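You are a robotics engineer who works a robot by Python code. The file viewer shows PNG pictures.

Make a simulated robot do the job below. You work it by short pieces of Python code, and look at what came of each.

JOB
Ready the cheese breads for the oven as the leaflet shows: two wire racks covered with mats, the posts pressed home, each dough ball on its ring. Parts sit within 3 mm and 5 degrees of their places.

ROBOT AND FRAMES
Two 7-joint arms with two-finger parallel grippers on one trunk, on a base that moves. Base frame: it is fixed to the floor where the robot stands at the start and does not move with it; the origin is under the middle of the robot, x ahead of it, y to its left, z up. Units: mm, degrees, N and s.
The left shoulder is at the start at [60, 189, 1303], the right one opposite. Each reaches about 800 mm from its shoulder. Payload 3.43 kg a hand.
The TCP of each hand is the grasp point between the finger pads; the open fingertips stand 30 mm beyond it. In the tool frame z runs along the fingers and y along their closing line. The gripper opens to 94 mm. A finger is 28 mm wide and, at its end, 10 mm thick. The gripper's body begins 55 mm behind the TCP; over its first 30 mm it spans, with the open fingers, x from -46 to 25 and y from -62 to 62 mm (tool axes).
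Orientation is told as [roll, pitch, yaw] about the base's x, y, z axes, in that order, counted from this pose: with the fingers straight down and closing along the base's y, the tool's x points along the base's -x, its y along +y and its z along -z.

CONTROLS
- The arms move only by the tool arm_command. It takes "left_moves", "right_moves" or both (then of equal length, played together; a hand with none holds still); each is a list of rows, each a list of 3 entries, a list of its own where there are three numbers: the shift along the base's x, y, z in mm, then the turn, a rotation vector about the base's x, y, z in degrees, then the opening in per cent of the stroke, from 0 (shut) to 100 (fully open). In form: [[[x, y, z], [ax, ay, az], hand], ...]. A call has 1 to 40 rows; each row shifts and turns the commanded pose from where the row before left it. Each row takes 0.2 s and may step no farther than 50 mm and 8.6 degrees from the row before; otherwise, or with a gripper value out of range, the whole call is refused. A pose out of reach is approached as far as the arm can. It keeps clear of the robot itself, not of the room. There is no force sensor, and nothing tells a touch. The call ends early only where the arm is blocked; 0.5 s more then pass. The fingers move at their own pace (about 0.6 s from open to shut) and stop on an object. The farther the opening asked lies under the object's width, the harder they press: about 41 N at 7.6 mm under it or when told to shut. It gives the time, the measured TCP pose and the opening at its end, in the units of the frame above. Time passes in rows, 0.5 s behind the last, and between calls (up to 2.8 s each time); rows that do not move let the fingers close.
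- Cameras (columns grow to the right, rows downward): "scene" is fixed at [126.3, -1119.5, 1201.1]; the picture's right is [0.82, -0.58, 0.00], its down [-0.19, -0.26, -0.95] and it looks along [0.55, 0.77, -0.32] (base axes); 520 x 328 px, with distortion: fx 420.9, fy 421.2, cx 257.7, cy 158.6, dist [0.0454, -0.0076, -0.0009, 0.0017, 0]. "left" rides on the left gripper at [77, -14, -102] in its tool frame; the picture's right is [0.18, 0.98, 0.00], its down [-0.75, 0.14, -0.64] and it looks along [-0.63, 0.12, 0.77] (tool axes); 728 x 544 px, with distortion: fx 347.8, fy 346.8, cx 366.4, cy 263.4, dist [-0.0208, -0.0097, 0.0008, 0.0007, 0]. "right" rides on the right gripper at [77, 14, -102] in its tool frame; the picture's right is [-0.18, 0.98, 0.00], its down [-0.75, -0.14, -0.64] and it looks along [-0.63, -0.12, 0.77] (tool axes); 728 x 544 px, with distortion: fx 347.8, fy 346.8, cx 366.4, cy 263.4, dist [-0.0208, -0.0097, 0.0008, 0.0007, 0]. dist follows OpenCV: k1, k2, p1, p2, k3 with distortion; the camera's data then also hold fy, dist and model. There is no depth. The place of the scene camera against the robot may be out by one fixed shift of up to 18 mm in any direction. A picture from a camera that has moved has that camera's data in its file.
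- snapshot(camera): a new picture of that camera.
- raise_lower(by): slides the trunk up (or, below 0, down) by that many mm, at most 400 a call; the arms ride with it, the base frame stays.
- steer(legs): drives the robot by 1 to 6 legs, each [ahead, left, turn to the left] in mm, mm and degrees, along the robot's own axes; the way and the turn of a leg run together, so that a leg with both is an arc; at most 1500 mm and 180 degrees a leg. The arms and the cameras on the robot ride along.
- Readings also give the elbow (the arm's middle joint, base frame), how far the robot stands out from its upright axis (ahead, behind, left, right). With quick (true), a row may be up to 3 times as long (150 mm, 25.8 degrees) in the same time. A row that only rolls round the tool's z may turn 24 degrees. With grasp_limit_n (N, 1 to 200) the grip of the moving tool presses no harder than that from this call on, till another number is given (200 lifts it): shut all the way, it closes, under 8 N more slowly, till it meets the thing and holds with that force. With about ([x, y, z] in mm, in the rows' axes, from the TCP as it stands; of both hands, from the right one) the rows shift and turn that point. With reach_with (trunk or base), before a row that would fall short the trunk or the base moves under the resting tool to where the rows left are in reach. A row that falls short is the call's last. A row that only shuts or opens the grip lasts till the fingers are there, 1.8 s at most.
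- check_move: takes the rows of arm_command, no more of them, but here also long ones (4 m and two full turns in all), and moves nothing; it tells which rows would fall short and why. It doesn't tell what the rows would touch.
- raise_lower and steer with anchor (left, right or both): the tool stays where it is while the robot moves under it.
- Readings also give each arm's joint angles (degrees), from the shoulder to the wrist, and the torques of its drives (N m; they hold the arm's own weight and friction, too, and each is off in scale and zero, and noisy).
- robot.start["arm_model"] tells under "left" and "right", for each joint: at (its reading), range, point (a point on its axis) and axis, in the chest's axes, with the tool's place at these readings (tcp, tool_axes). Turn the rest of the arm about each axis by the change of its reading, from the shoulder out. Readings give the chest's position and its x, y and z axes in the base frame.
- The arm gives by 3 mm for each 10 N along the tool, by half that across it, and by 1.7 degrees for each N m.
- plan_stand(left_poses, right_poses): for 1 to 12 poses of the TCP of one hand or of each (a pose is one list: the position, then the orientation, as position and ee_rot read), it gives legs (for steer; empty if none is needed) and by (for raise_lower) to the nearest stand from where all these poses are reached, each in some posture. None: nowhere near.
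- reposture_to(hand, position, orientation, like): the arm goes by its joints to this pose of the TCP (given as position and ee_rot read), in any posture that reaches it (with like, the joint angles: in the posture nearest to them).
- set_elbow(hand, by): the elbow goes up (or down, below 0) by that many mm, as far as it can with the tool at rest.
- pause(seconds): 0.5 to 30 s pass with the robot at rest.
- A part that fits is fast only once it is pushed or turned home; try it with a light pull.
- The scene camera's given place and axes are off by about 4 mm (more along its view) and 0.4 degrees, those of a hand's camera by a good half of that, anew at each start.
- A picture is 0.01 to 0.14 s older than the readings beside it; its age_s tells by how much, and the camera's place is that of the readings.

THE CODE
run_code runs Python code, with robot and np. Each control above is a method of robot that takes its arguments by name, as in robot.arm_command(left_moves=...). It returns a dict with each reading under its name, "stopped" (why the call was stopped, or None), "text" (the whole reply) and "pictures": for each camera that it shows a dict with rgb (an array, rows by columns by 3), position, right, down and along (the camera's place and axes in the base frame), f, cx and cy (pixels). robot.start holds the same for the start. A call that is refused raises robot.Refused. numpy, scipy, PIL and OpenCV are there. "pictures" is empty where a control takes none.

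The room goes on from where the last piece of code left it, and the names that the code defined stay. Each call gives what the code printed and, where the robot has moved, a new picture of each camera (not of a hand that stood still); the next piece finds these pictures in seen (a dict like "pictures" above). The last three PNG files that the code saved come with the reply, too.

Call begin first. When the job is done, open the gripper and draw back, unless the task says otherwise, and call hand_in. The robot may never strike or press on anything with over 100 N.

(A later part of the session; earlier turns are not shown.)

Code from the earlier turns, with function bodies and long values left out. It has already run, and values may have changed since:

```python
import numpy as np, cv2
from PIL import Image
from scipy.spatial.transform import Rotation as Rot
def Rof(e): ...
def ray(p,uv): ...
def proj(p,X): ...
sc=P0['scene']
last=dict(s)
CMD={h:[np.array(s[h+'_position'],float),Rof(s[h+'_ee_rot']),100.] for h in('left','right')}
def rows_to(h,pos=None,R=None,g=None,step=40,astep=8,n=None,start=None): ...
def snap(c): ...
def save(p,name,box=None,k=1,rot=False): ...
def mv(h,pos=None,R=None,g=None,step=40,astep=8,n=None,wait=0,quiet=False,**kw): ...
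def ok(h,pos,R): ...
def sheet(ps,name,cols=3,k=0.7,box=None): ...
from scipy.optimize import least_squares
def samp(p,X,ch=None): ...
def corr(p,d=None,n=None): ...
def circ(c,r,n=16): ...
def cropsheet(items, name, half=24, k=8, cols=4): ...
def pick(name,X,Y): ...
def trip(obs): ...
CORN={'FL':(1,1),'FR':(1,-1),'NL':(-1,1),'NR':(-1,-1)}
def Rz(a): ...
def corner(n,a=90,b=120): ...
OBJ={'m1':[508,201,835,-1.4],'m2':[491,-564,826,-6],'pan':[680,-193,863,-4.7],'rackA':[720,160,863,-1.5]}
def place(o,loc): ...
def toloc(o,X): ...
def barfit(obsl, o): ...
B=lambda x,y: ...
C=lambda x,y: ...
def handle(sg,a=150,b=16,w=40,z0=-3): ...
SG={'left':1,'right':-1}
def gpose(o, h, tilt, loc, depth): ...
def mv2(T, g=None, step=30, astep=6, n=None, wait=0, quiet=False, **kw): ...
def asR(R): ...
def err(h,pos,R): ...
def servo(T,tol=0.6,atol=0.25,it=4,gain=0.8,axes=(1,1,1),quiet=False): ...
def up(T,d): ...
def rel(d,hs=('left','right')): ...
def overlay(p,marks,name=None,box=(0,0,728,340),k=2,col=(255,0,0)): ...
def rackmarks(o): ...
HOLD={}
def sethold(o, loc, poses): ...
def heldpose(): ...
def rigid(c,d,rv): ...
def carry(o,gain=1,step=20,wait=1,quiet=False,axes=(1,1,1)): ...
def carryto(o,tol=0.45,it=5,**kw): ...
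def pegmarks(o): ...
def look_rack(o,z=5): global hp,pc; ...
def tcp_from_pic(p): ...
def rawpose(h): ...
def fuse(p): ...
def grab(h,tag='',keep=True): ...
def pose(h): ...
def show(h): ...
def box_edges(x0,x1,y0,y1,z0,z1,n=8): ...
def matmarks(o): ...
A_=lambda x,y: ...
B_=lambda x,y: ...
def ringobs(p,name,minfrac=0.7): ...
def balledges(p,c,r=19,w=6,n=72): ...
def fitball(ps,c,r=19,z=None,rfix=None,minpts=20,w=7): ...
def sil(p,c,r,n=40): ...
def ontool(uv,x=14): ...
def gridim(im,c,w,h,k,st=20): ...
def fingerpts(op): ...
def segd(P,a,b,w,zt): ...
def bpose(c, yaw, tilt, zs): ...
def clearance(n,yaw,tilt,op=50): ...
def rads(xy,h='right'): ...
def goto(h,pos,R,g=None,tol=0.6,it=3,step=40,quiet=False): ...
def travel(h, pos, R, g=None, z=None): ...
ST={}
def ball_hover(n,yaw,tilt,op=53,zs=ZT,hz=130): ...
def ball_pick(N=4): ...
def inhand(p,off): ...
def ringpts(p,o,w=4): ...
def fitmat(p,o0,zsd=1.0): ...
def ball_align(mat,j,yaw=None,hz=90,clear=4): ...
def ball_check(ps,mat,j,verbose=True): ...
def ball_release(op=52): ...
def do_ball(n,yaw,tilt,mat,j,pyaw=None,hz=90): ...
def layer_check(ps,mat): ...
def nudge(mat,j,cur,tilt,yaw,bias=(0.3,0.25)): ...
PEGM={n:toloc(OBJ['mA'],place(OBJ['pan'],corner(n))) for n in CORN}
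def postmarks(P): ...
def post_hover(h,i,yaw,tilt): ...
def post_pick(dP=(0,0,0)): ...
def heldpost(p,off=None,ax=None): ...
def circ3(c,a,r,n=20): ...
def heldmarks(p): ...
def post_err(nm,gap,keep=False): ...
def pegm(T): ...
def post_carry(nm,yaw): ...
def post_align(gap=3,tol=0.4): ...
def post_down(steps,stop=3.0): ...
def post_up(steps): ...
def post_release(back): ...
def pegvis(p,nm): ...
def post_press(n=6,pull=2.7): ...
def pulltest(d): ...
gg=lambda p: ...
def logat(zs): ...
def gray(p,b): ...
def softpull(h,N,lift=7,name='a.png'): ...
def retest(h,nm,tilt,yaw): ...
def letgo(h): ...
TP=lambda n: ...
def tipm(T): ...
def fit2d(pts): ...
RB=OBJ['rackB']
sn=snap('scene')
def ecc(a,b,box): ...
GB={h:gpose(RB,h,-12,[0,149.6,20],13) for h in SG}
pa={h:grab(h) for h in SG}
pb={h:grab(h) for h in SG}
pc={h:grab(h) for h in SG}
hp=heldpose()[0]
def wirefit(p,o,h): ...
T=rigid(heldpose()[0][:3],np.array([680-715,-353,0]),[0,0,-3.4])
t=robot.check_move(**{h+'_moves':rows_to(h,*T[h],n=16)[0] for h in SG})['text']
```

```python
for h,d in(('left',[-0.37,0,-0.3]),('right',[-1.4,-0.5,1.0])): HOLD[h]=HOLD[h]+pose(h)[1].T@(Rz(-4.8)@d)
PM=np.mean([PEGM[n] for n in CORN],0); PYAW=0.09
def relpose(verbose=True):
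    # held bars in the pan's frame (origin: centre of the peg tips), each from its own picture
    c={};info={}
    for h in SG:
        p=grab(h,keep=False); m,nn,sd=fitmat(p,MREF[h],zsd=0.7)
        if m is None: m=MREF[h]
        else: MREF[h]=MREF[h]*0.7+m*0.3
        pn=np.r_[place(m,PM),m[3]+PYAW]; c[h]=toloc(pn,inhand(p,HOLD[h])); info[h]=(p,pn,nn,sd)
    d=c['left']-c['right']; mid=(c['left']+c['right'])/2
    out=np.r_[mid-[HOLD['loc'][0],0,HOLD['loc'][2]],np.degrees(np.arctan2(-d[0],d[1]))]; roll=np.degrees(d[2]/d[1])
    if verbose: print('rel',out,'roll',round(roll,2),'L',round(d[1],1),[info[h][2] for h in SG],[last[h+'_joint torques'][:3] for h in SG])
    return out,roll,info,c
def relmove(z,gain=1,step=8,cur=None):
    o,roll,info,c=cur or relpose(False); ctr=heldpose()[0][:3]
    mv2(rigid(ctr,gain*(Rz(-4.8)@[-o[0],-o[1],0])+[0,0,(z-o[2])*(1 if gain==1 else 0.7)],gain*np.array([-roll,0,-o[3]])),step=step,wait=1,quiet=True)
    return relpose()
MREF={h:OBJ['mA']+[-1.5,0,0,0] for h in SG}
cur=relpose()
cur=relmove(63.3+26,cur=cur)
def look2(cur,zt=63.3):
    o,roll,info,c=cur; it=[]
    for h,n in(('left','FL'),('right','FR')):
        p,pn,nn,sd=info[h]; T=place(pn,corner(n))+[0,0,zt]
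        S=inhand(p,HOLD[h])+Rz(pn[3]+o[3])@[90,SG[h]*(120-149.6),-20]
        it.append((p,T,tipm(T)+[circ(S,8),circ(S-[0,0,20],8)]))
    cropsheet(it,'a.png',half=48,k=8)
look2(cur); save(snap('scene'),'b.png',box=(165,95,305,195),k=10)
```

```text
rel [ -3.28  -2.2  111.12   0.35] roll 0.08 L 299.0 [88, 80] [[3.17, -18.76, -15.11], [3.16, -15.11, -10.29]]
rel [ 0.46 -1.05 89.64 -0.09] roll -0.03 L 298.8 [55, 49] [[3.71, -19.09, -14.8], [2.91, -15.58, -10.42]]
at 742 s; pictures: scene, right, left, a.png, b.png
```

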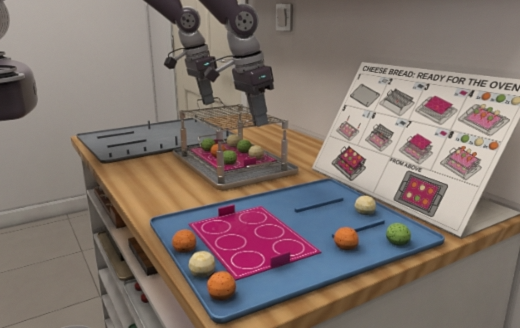

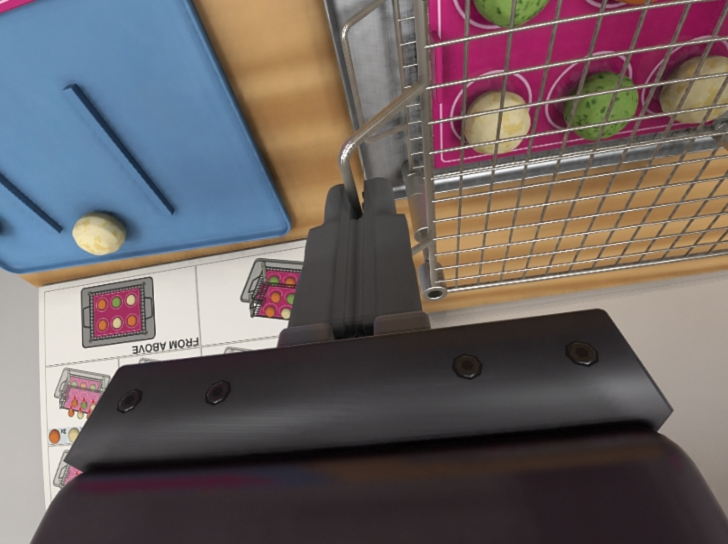

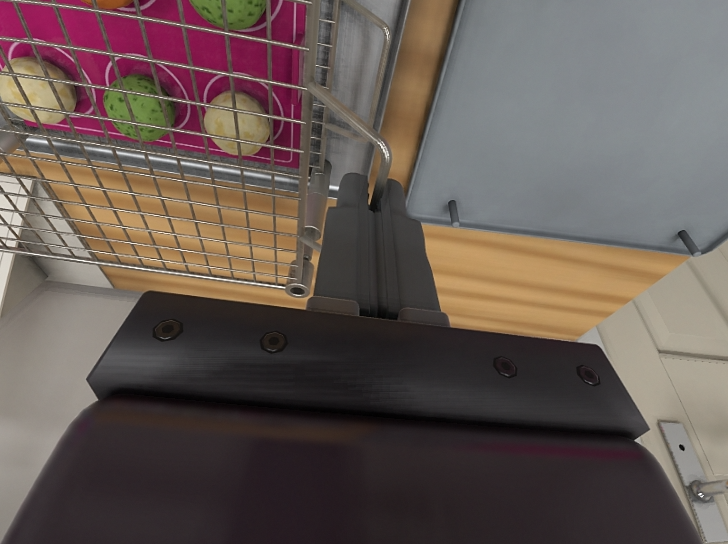

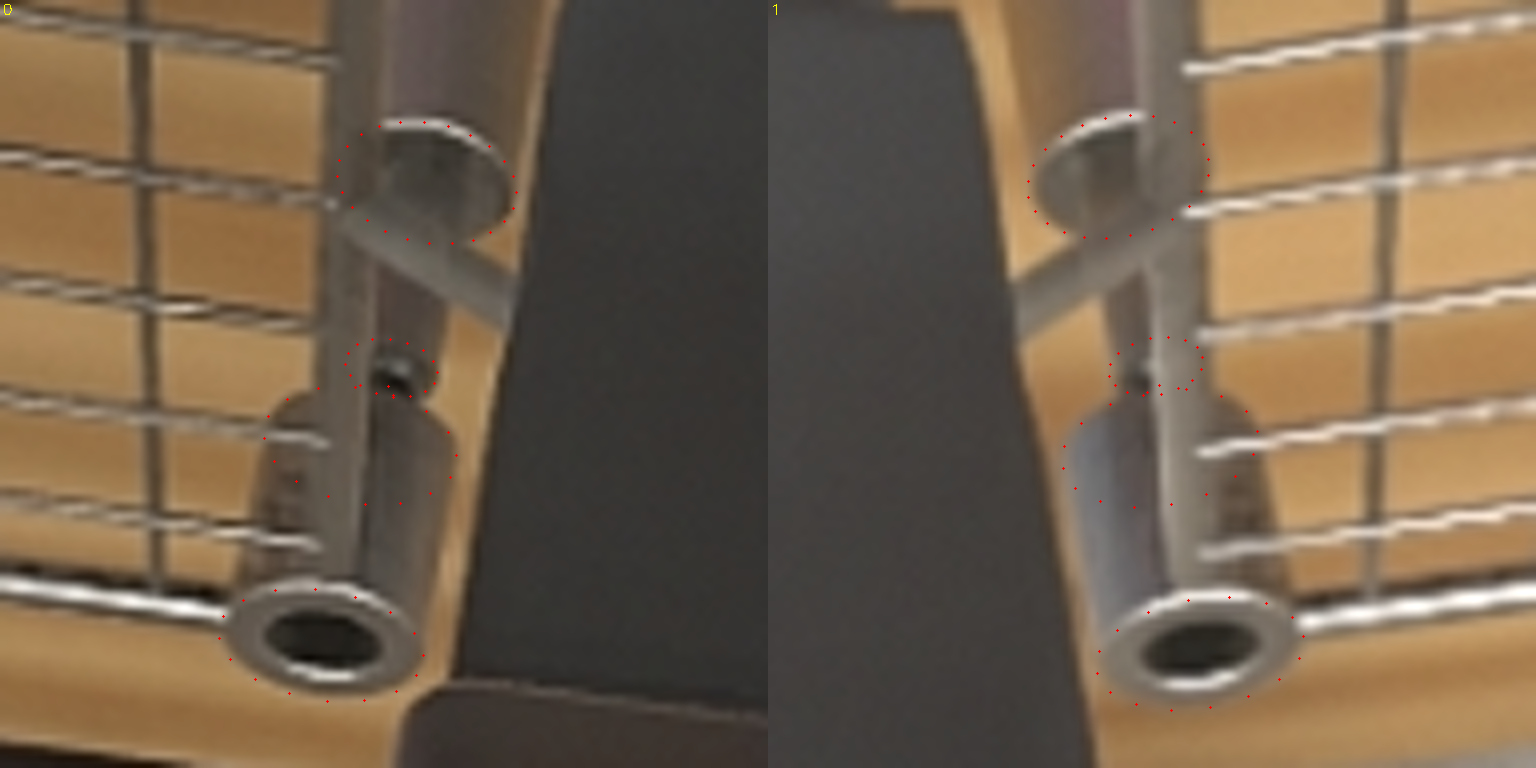

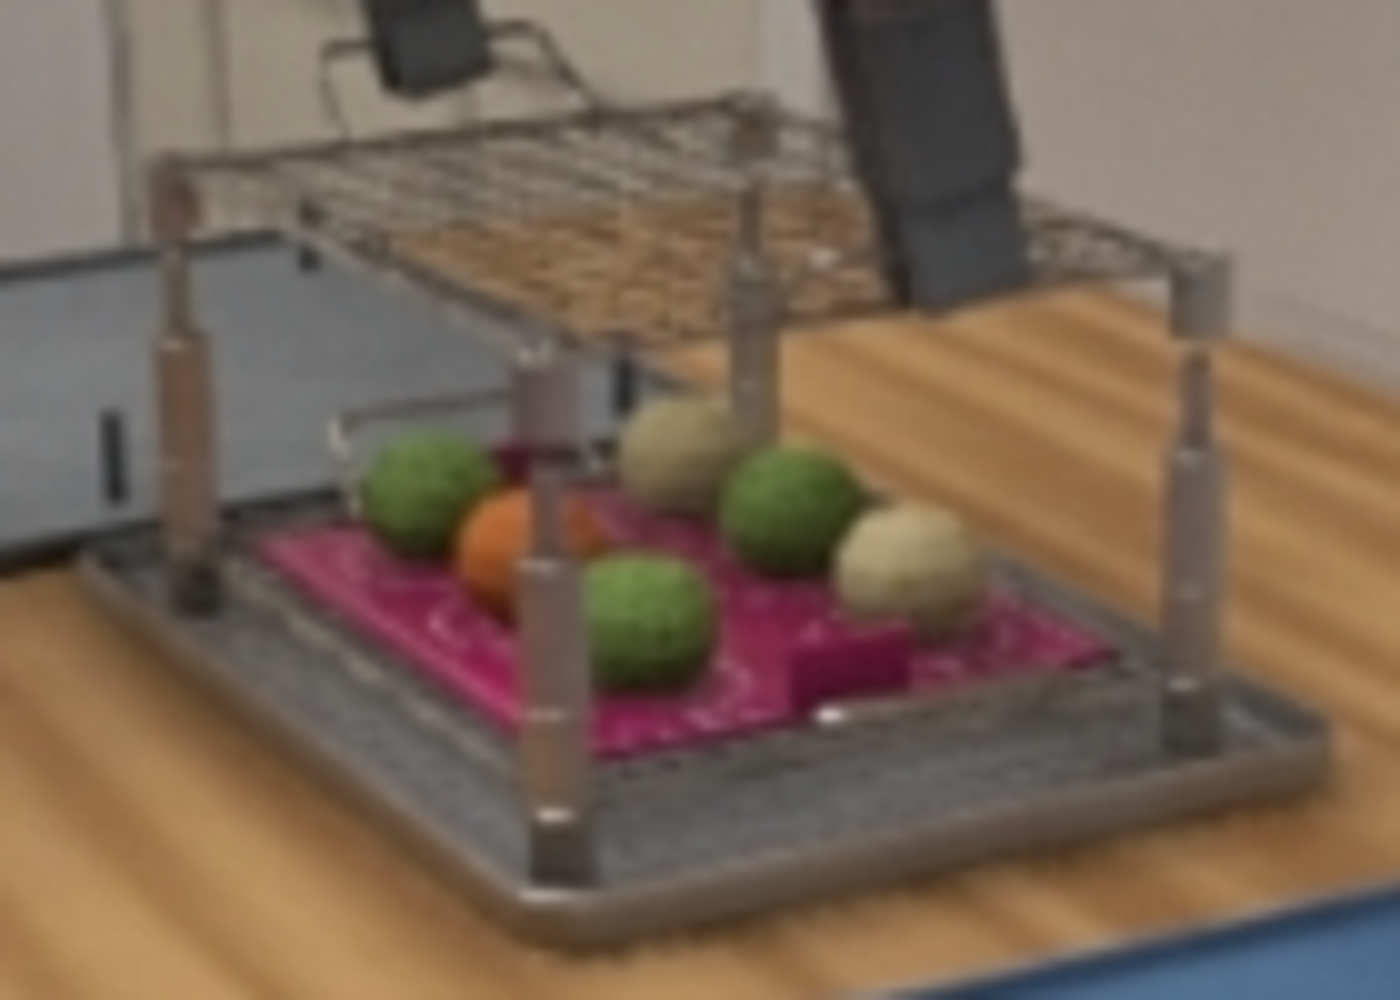

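```python
ey=Rz(-4.8)@[0,1.,0]
for i in range(3):
    t1=np.mean([last[h+'_joint torques'][0] for h in SG])
    if abs(t1)<0.7: break
    d=np.clip(t1*0.33,-1.2,1.2)
    mv2({h:(CMD[h][0]-SG[h]*ey*d,CMD[h][1]) for h in SG},n=1,wait=1,quiet=True); cur=relpose()
for i in range(7):
    cur=relmove(63.3+22.5,gain=0.7,cur=cur); o=cur[0]
    if np.abs(o[:2]).max()<0.4 and abs(o[3])<0.17: break
look2(cur)
```

```text
rel [ 0.64 -0.56 88.92  0.03] roll -0.08 L 299.0 [51, 51] [[1.58, -20.37, -14.85], [1.13, -15.18, -10.38]]
rel [ 1.03 -0.21 88.98  0.09] roll -0.14 L 299.0 [51, 48] [[1.6, -19.67, -15.0], [0.88, -15.73, -10.08]]
rel [ 1.01 -0.11 88.79  0.09] roll -0.06 L 298.7 [49, 49] [[-0.76, -20.49, -15.79], [-1.59, -15.27, -9.75]]
rel [-0.2  -0.03 87.03  0.09] roll 0.02 L 298.8 [53, 53] [[-1.06, -20.46, -15.77], [-1.95, -15.21, -10.15]]
at 744 s; pictures: scene, a.png
```

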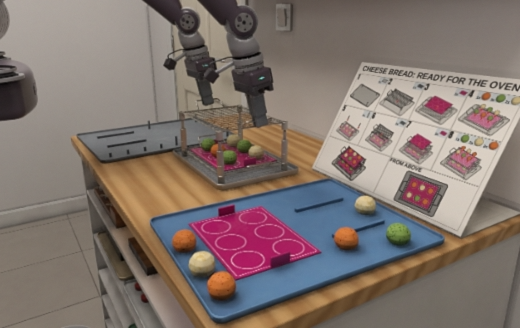

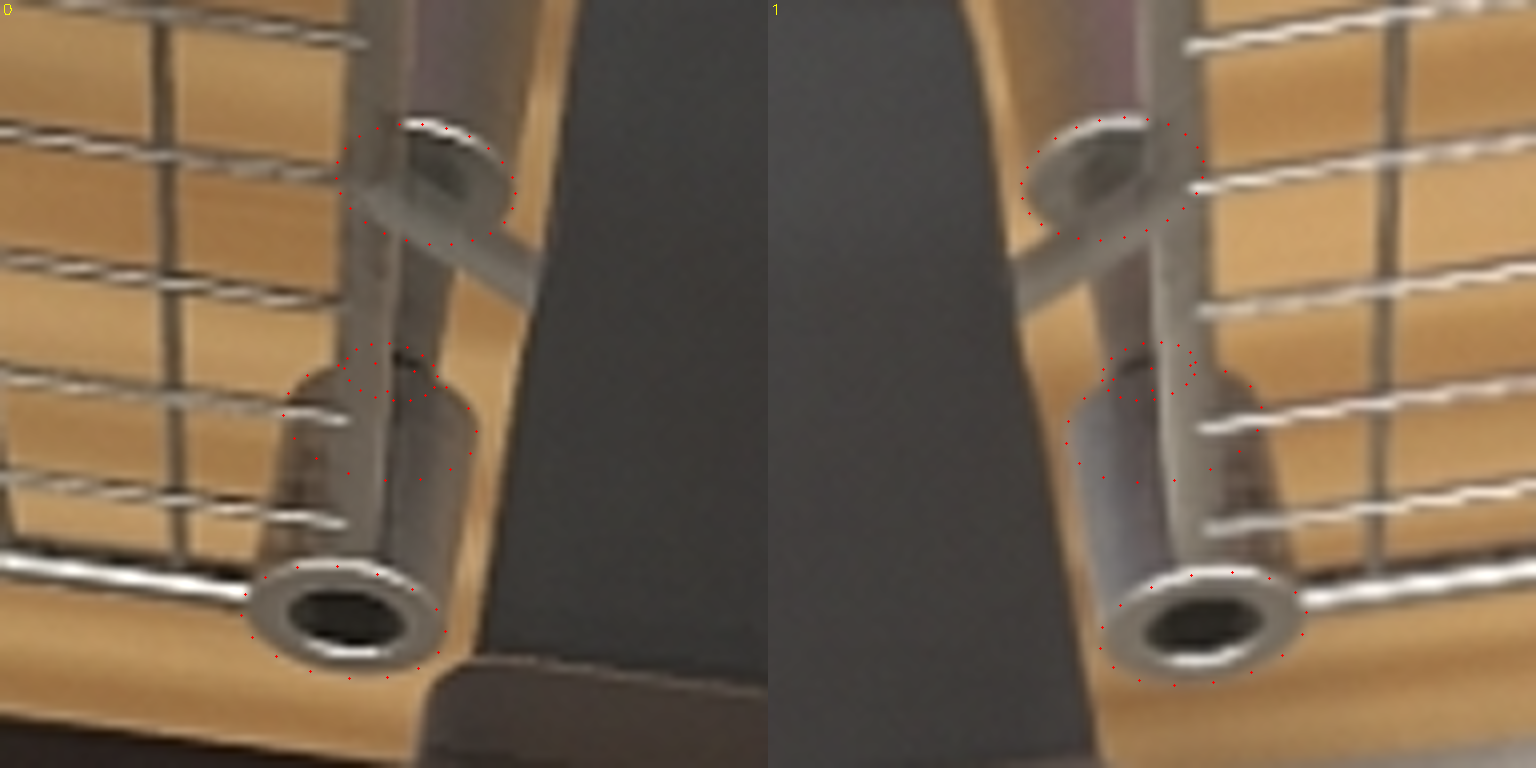

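```python
mv2({h:(CMD[h][0]+SG[h]*ey*0.3,CMD[h][1]) for h in SG},n=1,wait=1,quiet=True); cur=relpose()
for d in (2.5,2.5,2.5,3,3,3,3,3,2,1.5):
    o,roll,info,c=cur; z0=o[2]
    if z0-d<59.8: d=z0-59.8
    if d<0.4: break
    cx=np.clip(-o[:2]*0.5,-0.4,0.4)*(np.abs(o[:2])>0.25)
    mv2(rigid(heldpose()[0][:3],Rz(-4.8)@[cx[0],cx[1],-d],[-roll*0.4,0,-o[3]*0.4]),n=2,wait=1,quiet=True); cur=relpose()
    if z0-cur[0][2]<d-1.8: print('resist'); break
look2(cur,zt=63.3); save(snap('scene'),'b.png',box=(165,95,305,195),k=10)
```

```text
rel [-0.25 -0.29 87.24  0.02] roll -0.07 L 298.9 [56, 50] [[-0.7, -20.35, -15.82], [-1.2, -15.94, -9.64]]
rel [-0.37 -0.09 84.76  0.01] roll -0.09 L 298.9 [53, 56] [[-0.85, -20.52, -15.81], [-1.09, -15.65, -9.56]]
rel [-0.05  0.45 82.16  0.17] roll -0.02 L 298.9 [59, 60] [[-1.03, -20.7, -15.69], [-1.51, -15.84, -10.0]]
rel [-0.05  0.74 79.6   0.11] roll 0.16 L 298.8 [64, 64] [[1.27, -20.52, -15.82], [-1.86, -15.69, -9.03]]
rel [ 0.3   0.9  76.99  0.1 ] roll -0.01 L 299.1 [74, 72] [[0.0, -20.08, -14.74], [-1.72, -15.62, -9.43]]
rel [ 0.24  0.74 73.81 -0.06] roll -0.01 L 298.9 [75, 81] [[1.56, -20.89, -15.51], [-2.03, -15.97, -9.82]]
rel [ 0.24  0.48 70.57 -0.13] roll -0.16 L 299.0 [75, 71] [[-0.02, -20.57, -15.41], [-1.27, -15.76, -9.41]]
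rel [ 0.13  0.82 67.63 -0.03] roll -0.13 L 298.8 [67, 67] [[-0.75, -20.33, -15.84], [-2.3, -15.25, -9.96]]
rel [-0.09  0.32 64.49 -0.07] roll -0.11 L 299.1 [61, 64] [[-1.08, -20.04, -16.11], [-1.88, -15.49, -9.76]]
rel [ 0.53  0.04 63.17  0.09] roll 0.1 L 299.0 [60, 61] [[-0.84, -19.96, -15.92], [-1.87, -16.18, -9.94]]
rel [-0.26 -0.41 61.59  0.11] roll 0.2 L 299.0 [53, 55] [[-0.65, -19.91, -15.99], [-1.74, -15.35, -10.22]]
at 753 s; pictures: scene, right, left, a.png, b.png
```

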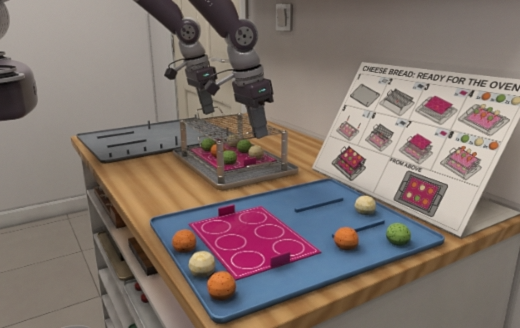

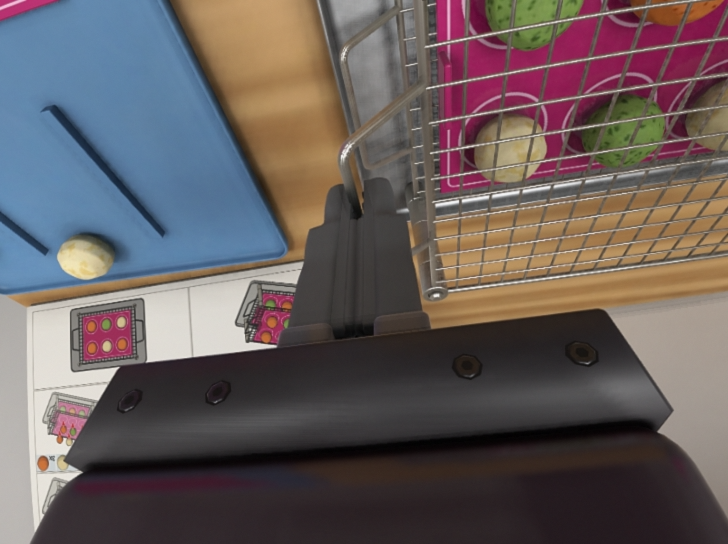

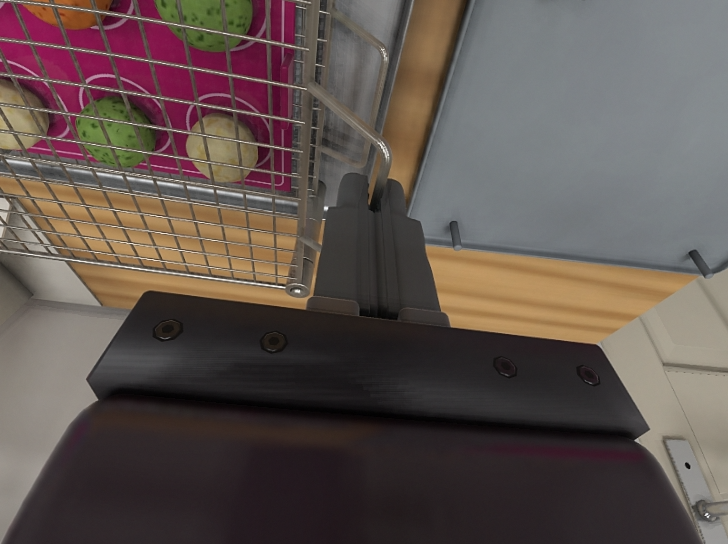

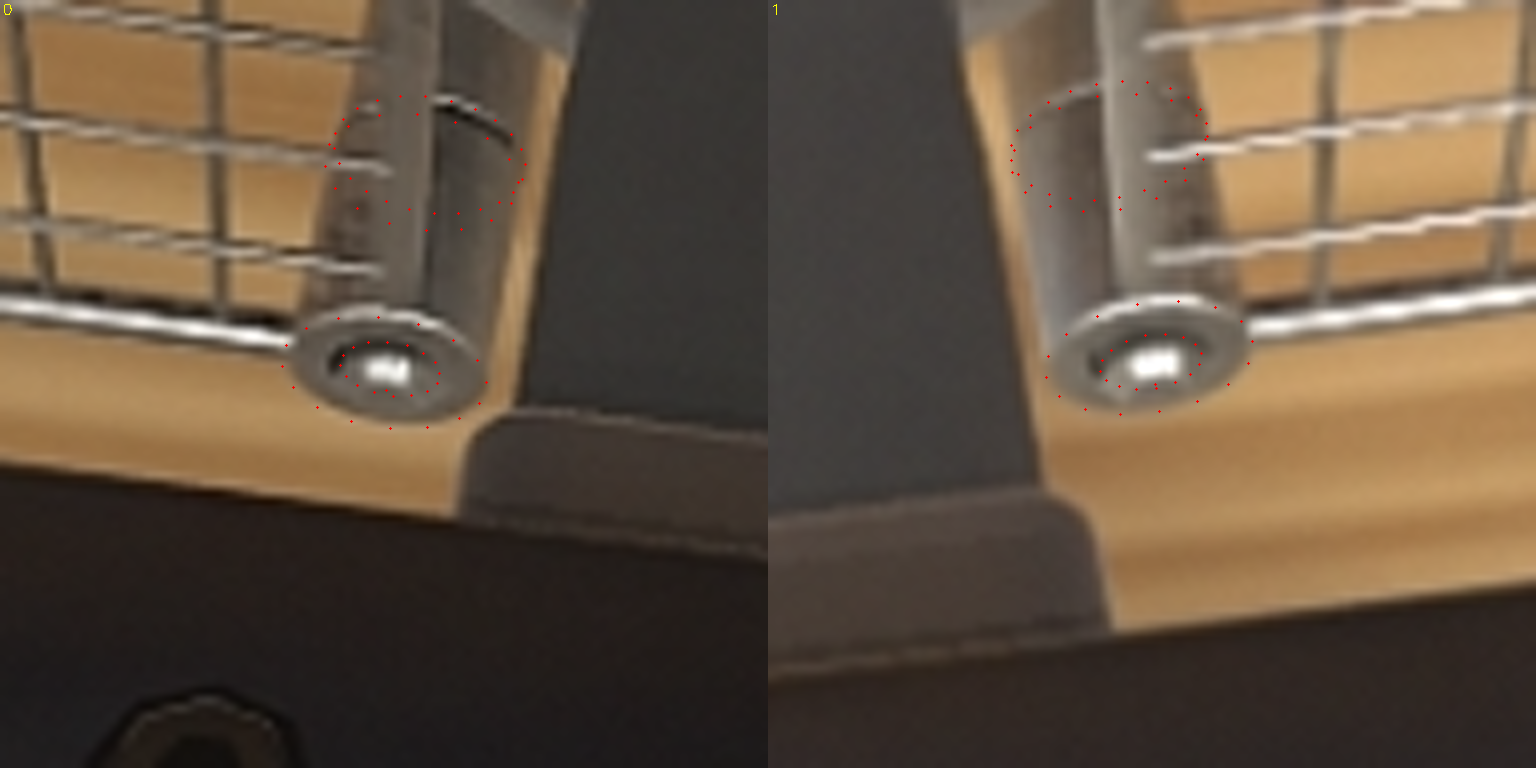

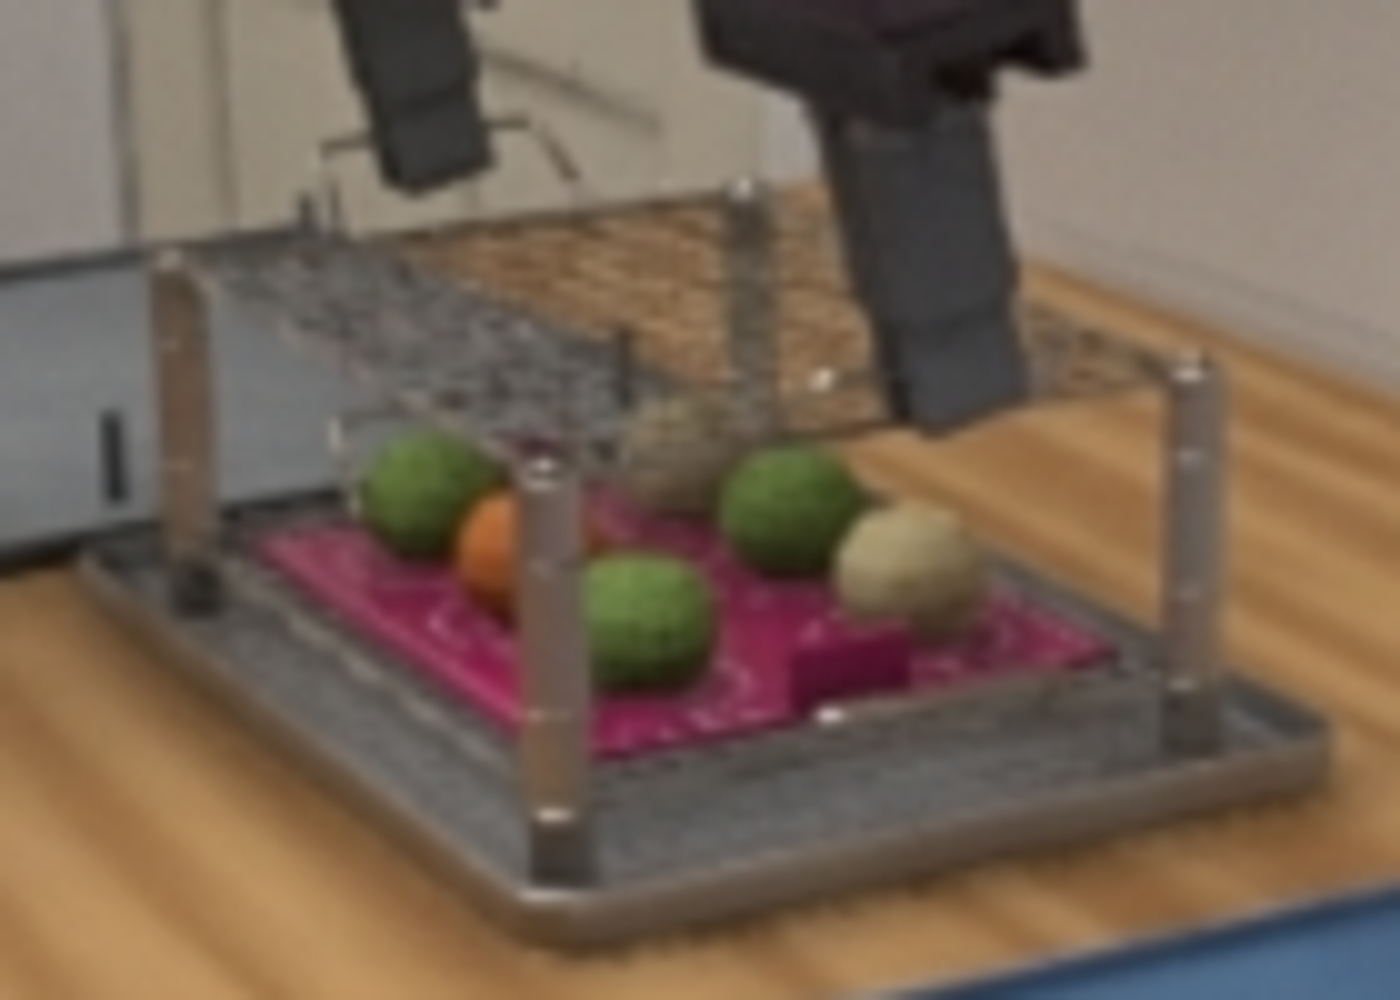

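```python
import inspect
for i in range(3):
    mv2(rel(-1),n=1,wait=1,quiet=True)
    o=relpose()
    print(CMD['left'][0],last['left_position'],CMD['right'][0],last['right_position'],last['chest position'])
```

```text
rel [-0.2  -0.42 61.22 -0.03] roll 0.2 L 298.9 [53, 53] [[-0.81, -20.34, -15.61], [-1.08, -15.97, -9.69]]
[690.81 -45.18 960.67] [690.0, -45.6, 961.4] [ 666.62 -340.07  961.62] [664.9, -341.2, 962.3] [108.4, -12.7, 1200.6]
rel [ 0.11 -0.26 60.15 -0.05] roll 0.04 L 299.0 [53, 51] [[-0.86, -20.34, -15.63], [-0.78, -15.77, -9.18]]
[690.81 -45.18 959.67] [691.3, -45.1, 960.6] [ 666.62 -340.07  960.62] [665.4, -341.7, 960.9] [108.2, -12.6, 1200.6]
rel [-0.18 -0.2  59.92 -0.  ] roll -0.01 L 298.9 [54, 48] [[-0.49, -18.0, -14.15], [-0.63, -13.37, -8.47]]
[690.81 -45.18 958.67] [690.8, -45.0, 960.2] [ 666.62 -340.07  959.62] [665.2, -341.6, 960.9] [108.9, -11.2, 1201.0]
at 755 s; pictures: scene
```

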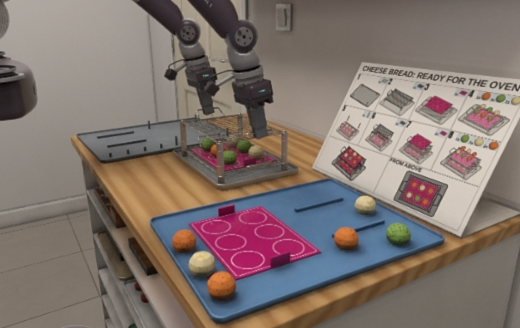

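```python
mv2(rel(0.5),n=1,wait=1,quiet=True); relpose()
mv2(rel(0),g=20,n=1,wait=3)
mv2(rel(12),step=4,wait=1)
pa=look2() if False else None
for h in SG: 
    p=grab(h,keep=False)
    Image.fromarray(p['rgb']).save(f'rk_{h}.png')
```

```text
rel [-0.17 -0.19 59.92 -0.01] roll -0.01 L 298.9 [54, 48] [[-0.27, -20.06, -14.49], [-0.38, -14.01, -8.22]]
left pos [690.79 -45.77 959.96] rot [  0.1  -12.17  -4.86] open 18.8 | cmd [690.81 -45.18 959.17]
right pos [ 664.28 -341.43  959.29] rot [ -0.07 -12.23  -4.81] open 18.8 | cmd [ 666.62 -340.07  960.12]
left pos [690.63 -43.86 971.63] rot [  0.1  -12.08  -4.79] open 18.8 | cmd [690.81 -45.18 971.17]
right pos [ 665.22 -340.06  971.06] rot [ -0.05 -12.26  -4.8 ] open 18.8 | cmd [ 666.62 -340.07  972.12]
at 758 s; pictures: scene, right, left, rk_left.png, rk_right.png
```

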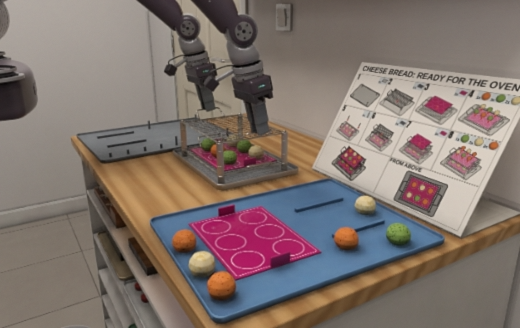

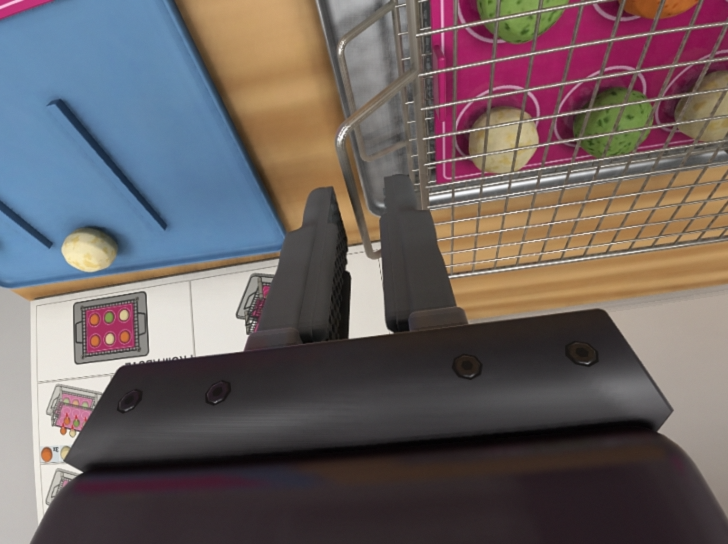

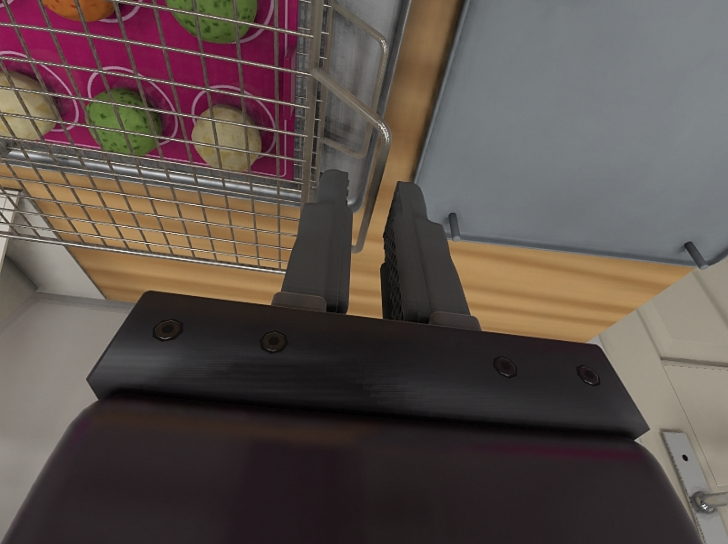

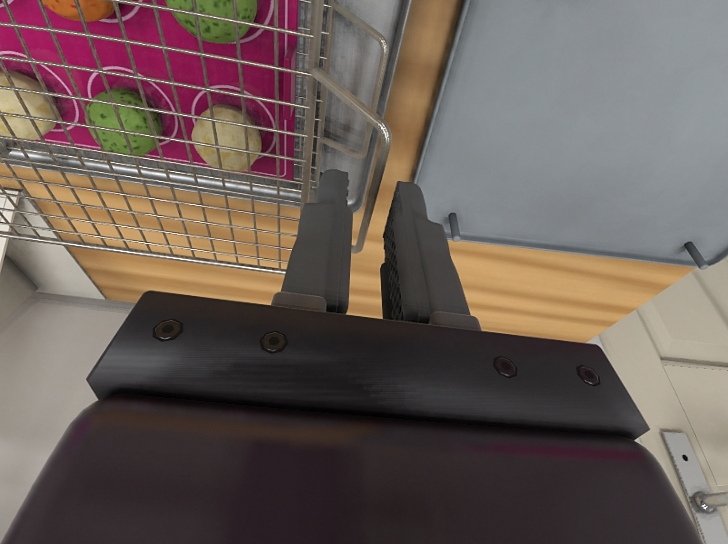

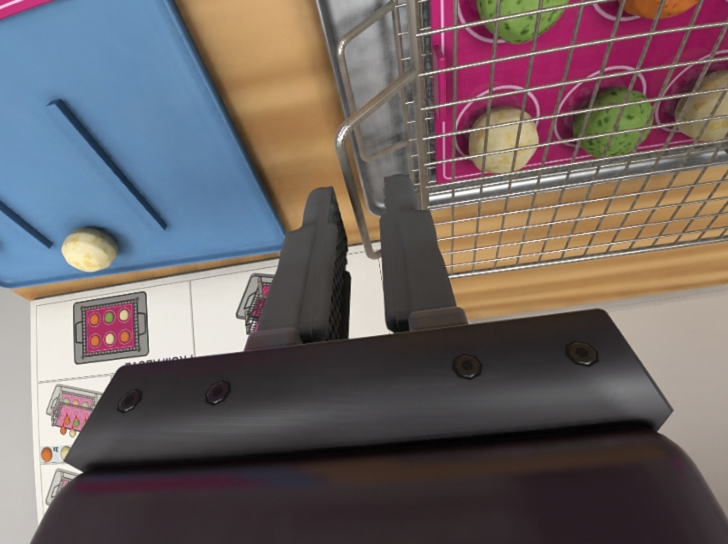

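```python
mv2(rel(30),step=10,wait=0,quiet=True)
mv2(rel(50),step=25,wait=1)
print(OBJ,PEGM,PM,PYAW)
```

```text
left pos [ 691.17  -45.38 1052.55] rot [  0.16 -12.17  -4.86] open 18.8 | cmd [ 690.81  -45.18 1051.17]
right pos [ 664.84 -340.87 1052.02] rot [ -0.   -12.22  -4.8 ] open 18.8 | cmd [ 666.62 -340.07 1052.12]
{'m1': array([507.85, 201.13, 835.21,  -1.43]), 'm2': array([ 490.77, -564.38,  828.07,   -6.11]), 'pan': array([ 680.91, -193.16,  865.13,   -4.8 ]), 'rackA': array([719.73, 160.65, 863.97,  -1.52]), 'mA': array([ 680.25, -193.6 ,  848.03,   -4.89]), 'rk1': array([ 680.55, -193.7 ,  844.69,   -4.73]), 'rackB': array([720.16, 160.54, 844.  ,  -1.26])} {'FL': array([ 90.44, 120.64,  17.1 ]), 'FR': array([  90.81, -119.36,   17.1 ]), 'NL': array([-89.56, 120.36,  17.1 ]), 'NR': array([ -89.19, -119.64,   17.1 ])} [ 0.62  0.5  17.1 ] 0.09
at 760 s; pictures: scene, right, left
```

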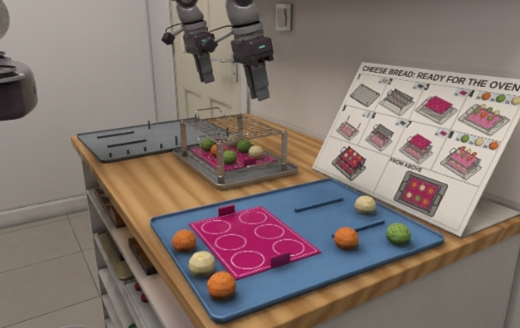

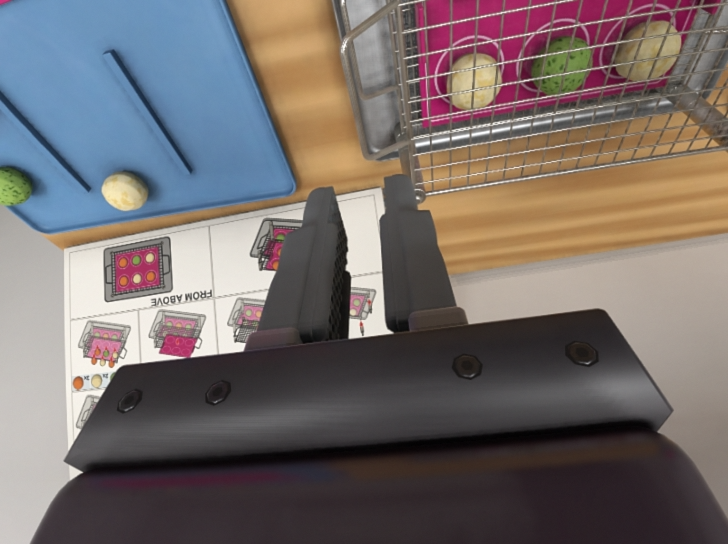

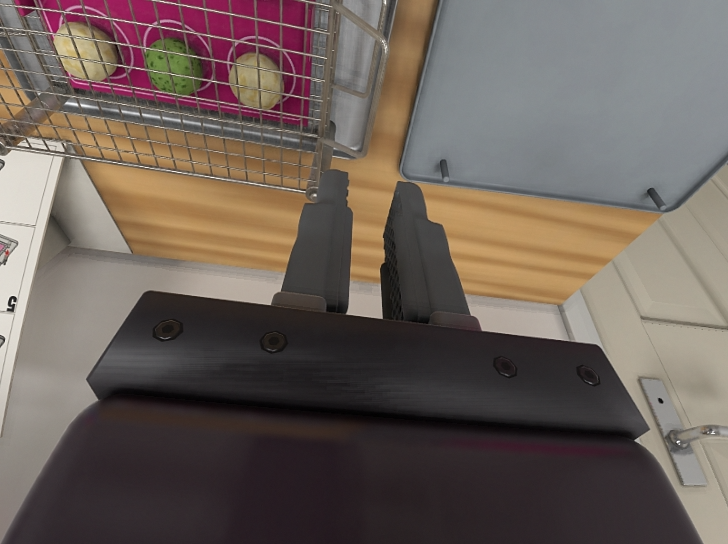

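```python
V=[]
for xl,zl,tl in [(650,1030,-8),(560,1030,0),(480,1020,0)]:
    T={h:(place([xl,-193.3+(680-xl)*0.084,zl,-4.8],[0,SG[h]*125,0]),Rz(-4.8)@Rof([0,tl,0])) for h in SG}
    if all(ok(h,*T[h]) for h in T):
        mv2(T,g=50,wait=1,quiet=True)
        V+= [grab(h,'rk2') for h in SG]
print(len(V))
pn=np.array([679.3,-193.3,865.1,-4.8])
it=[]
for p,n in [(V[0],'FL'),(V[1],'FR'),(V[2],'FL'),(V[3],'FR'),(V[2],'NL'),(V[3],'NR'),(V[4],'NL'),(V[5],'NR')]:
    T=place(pn,corner(n))+[0,0,63.3]
    it.append((p,T-[0,0,8],[T]))
cropsheet(it,'a.png',half=32,k=6)
sheet([v['rgb'] for v in V[2:]],'b.png',cols=2,k=1)
```

```text
6
at 764 s; pictures: scene, right, left, a.png, b.png
```

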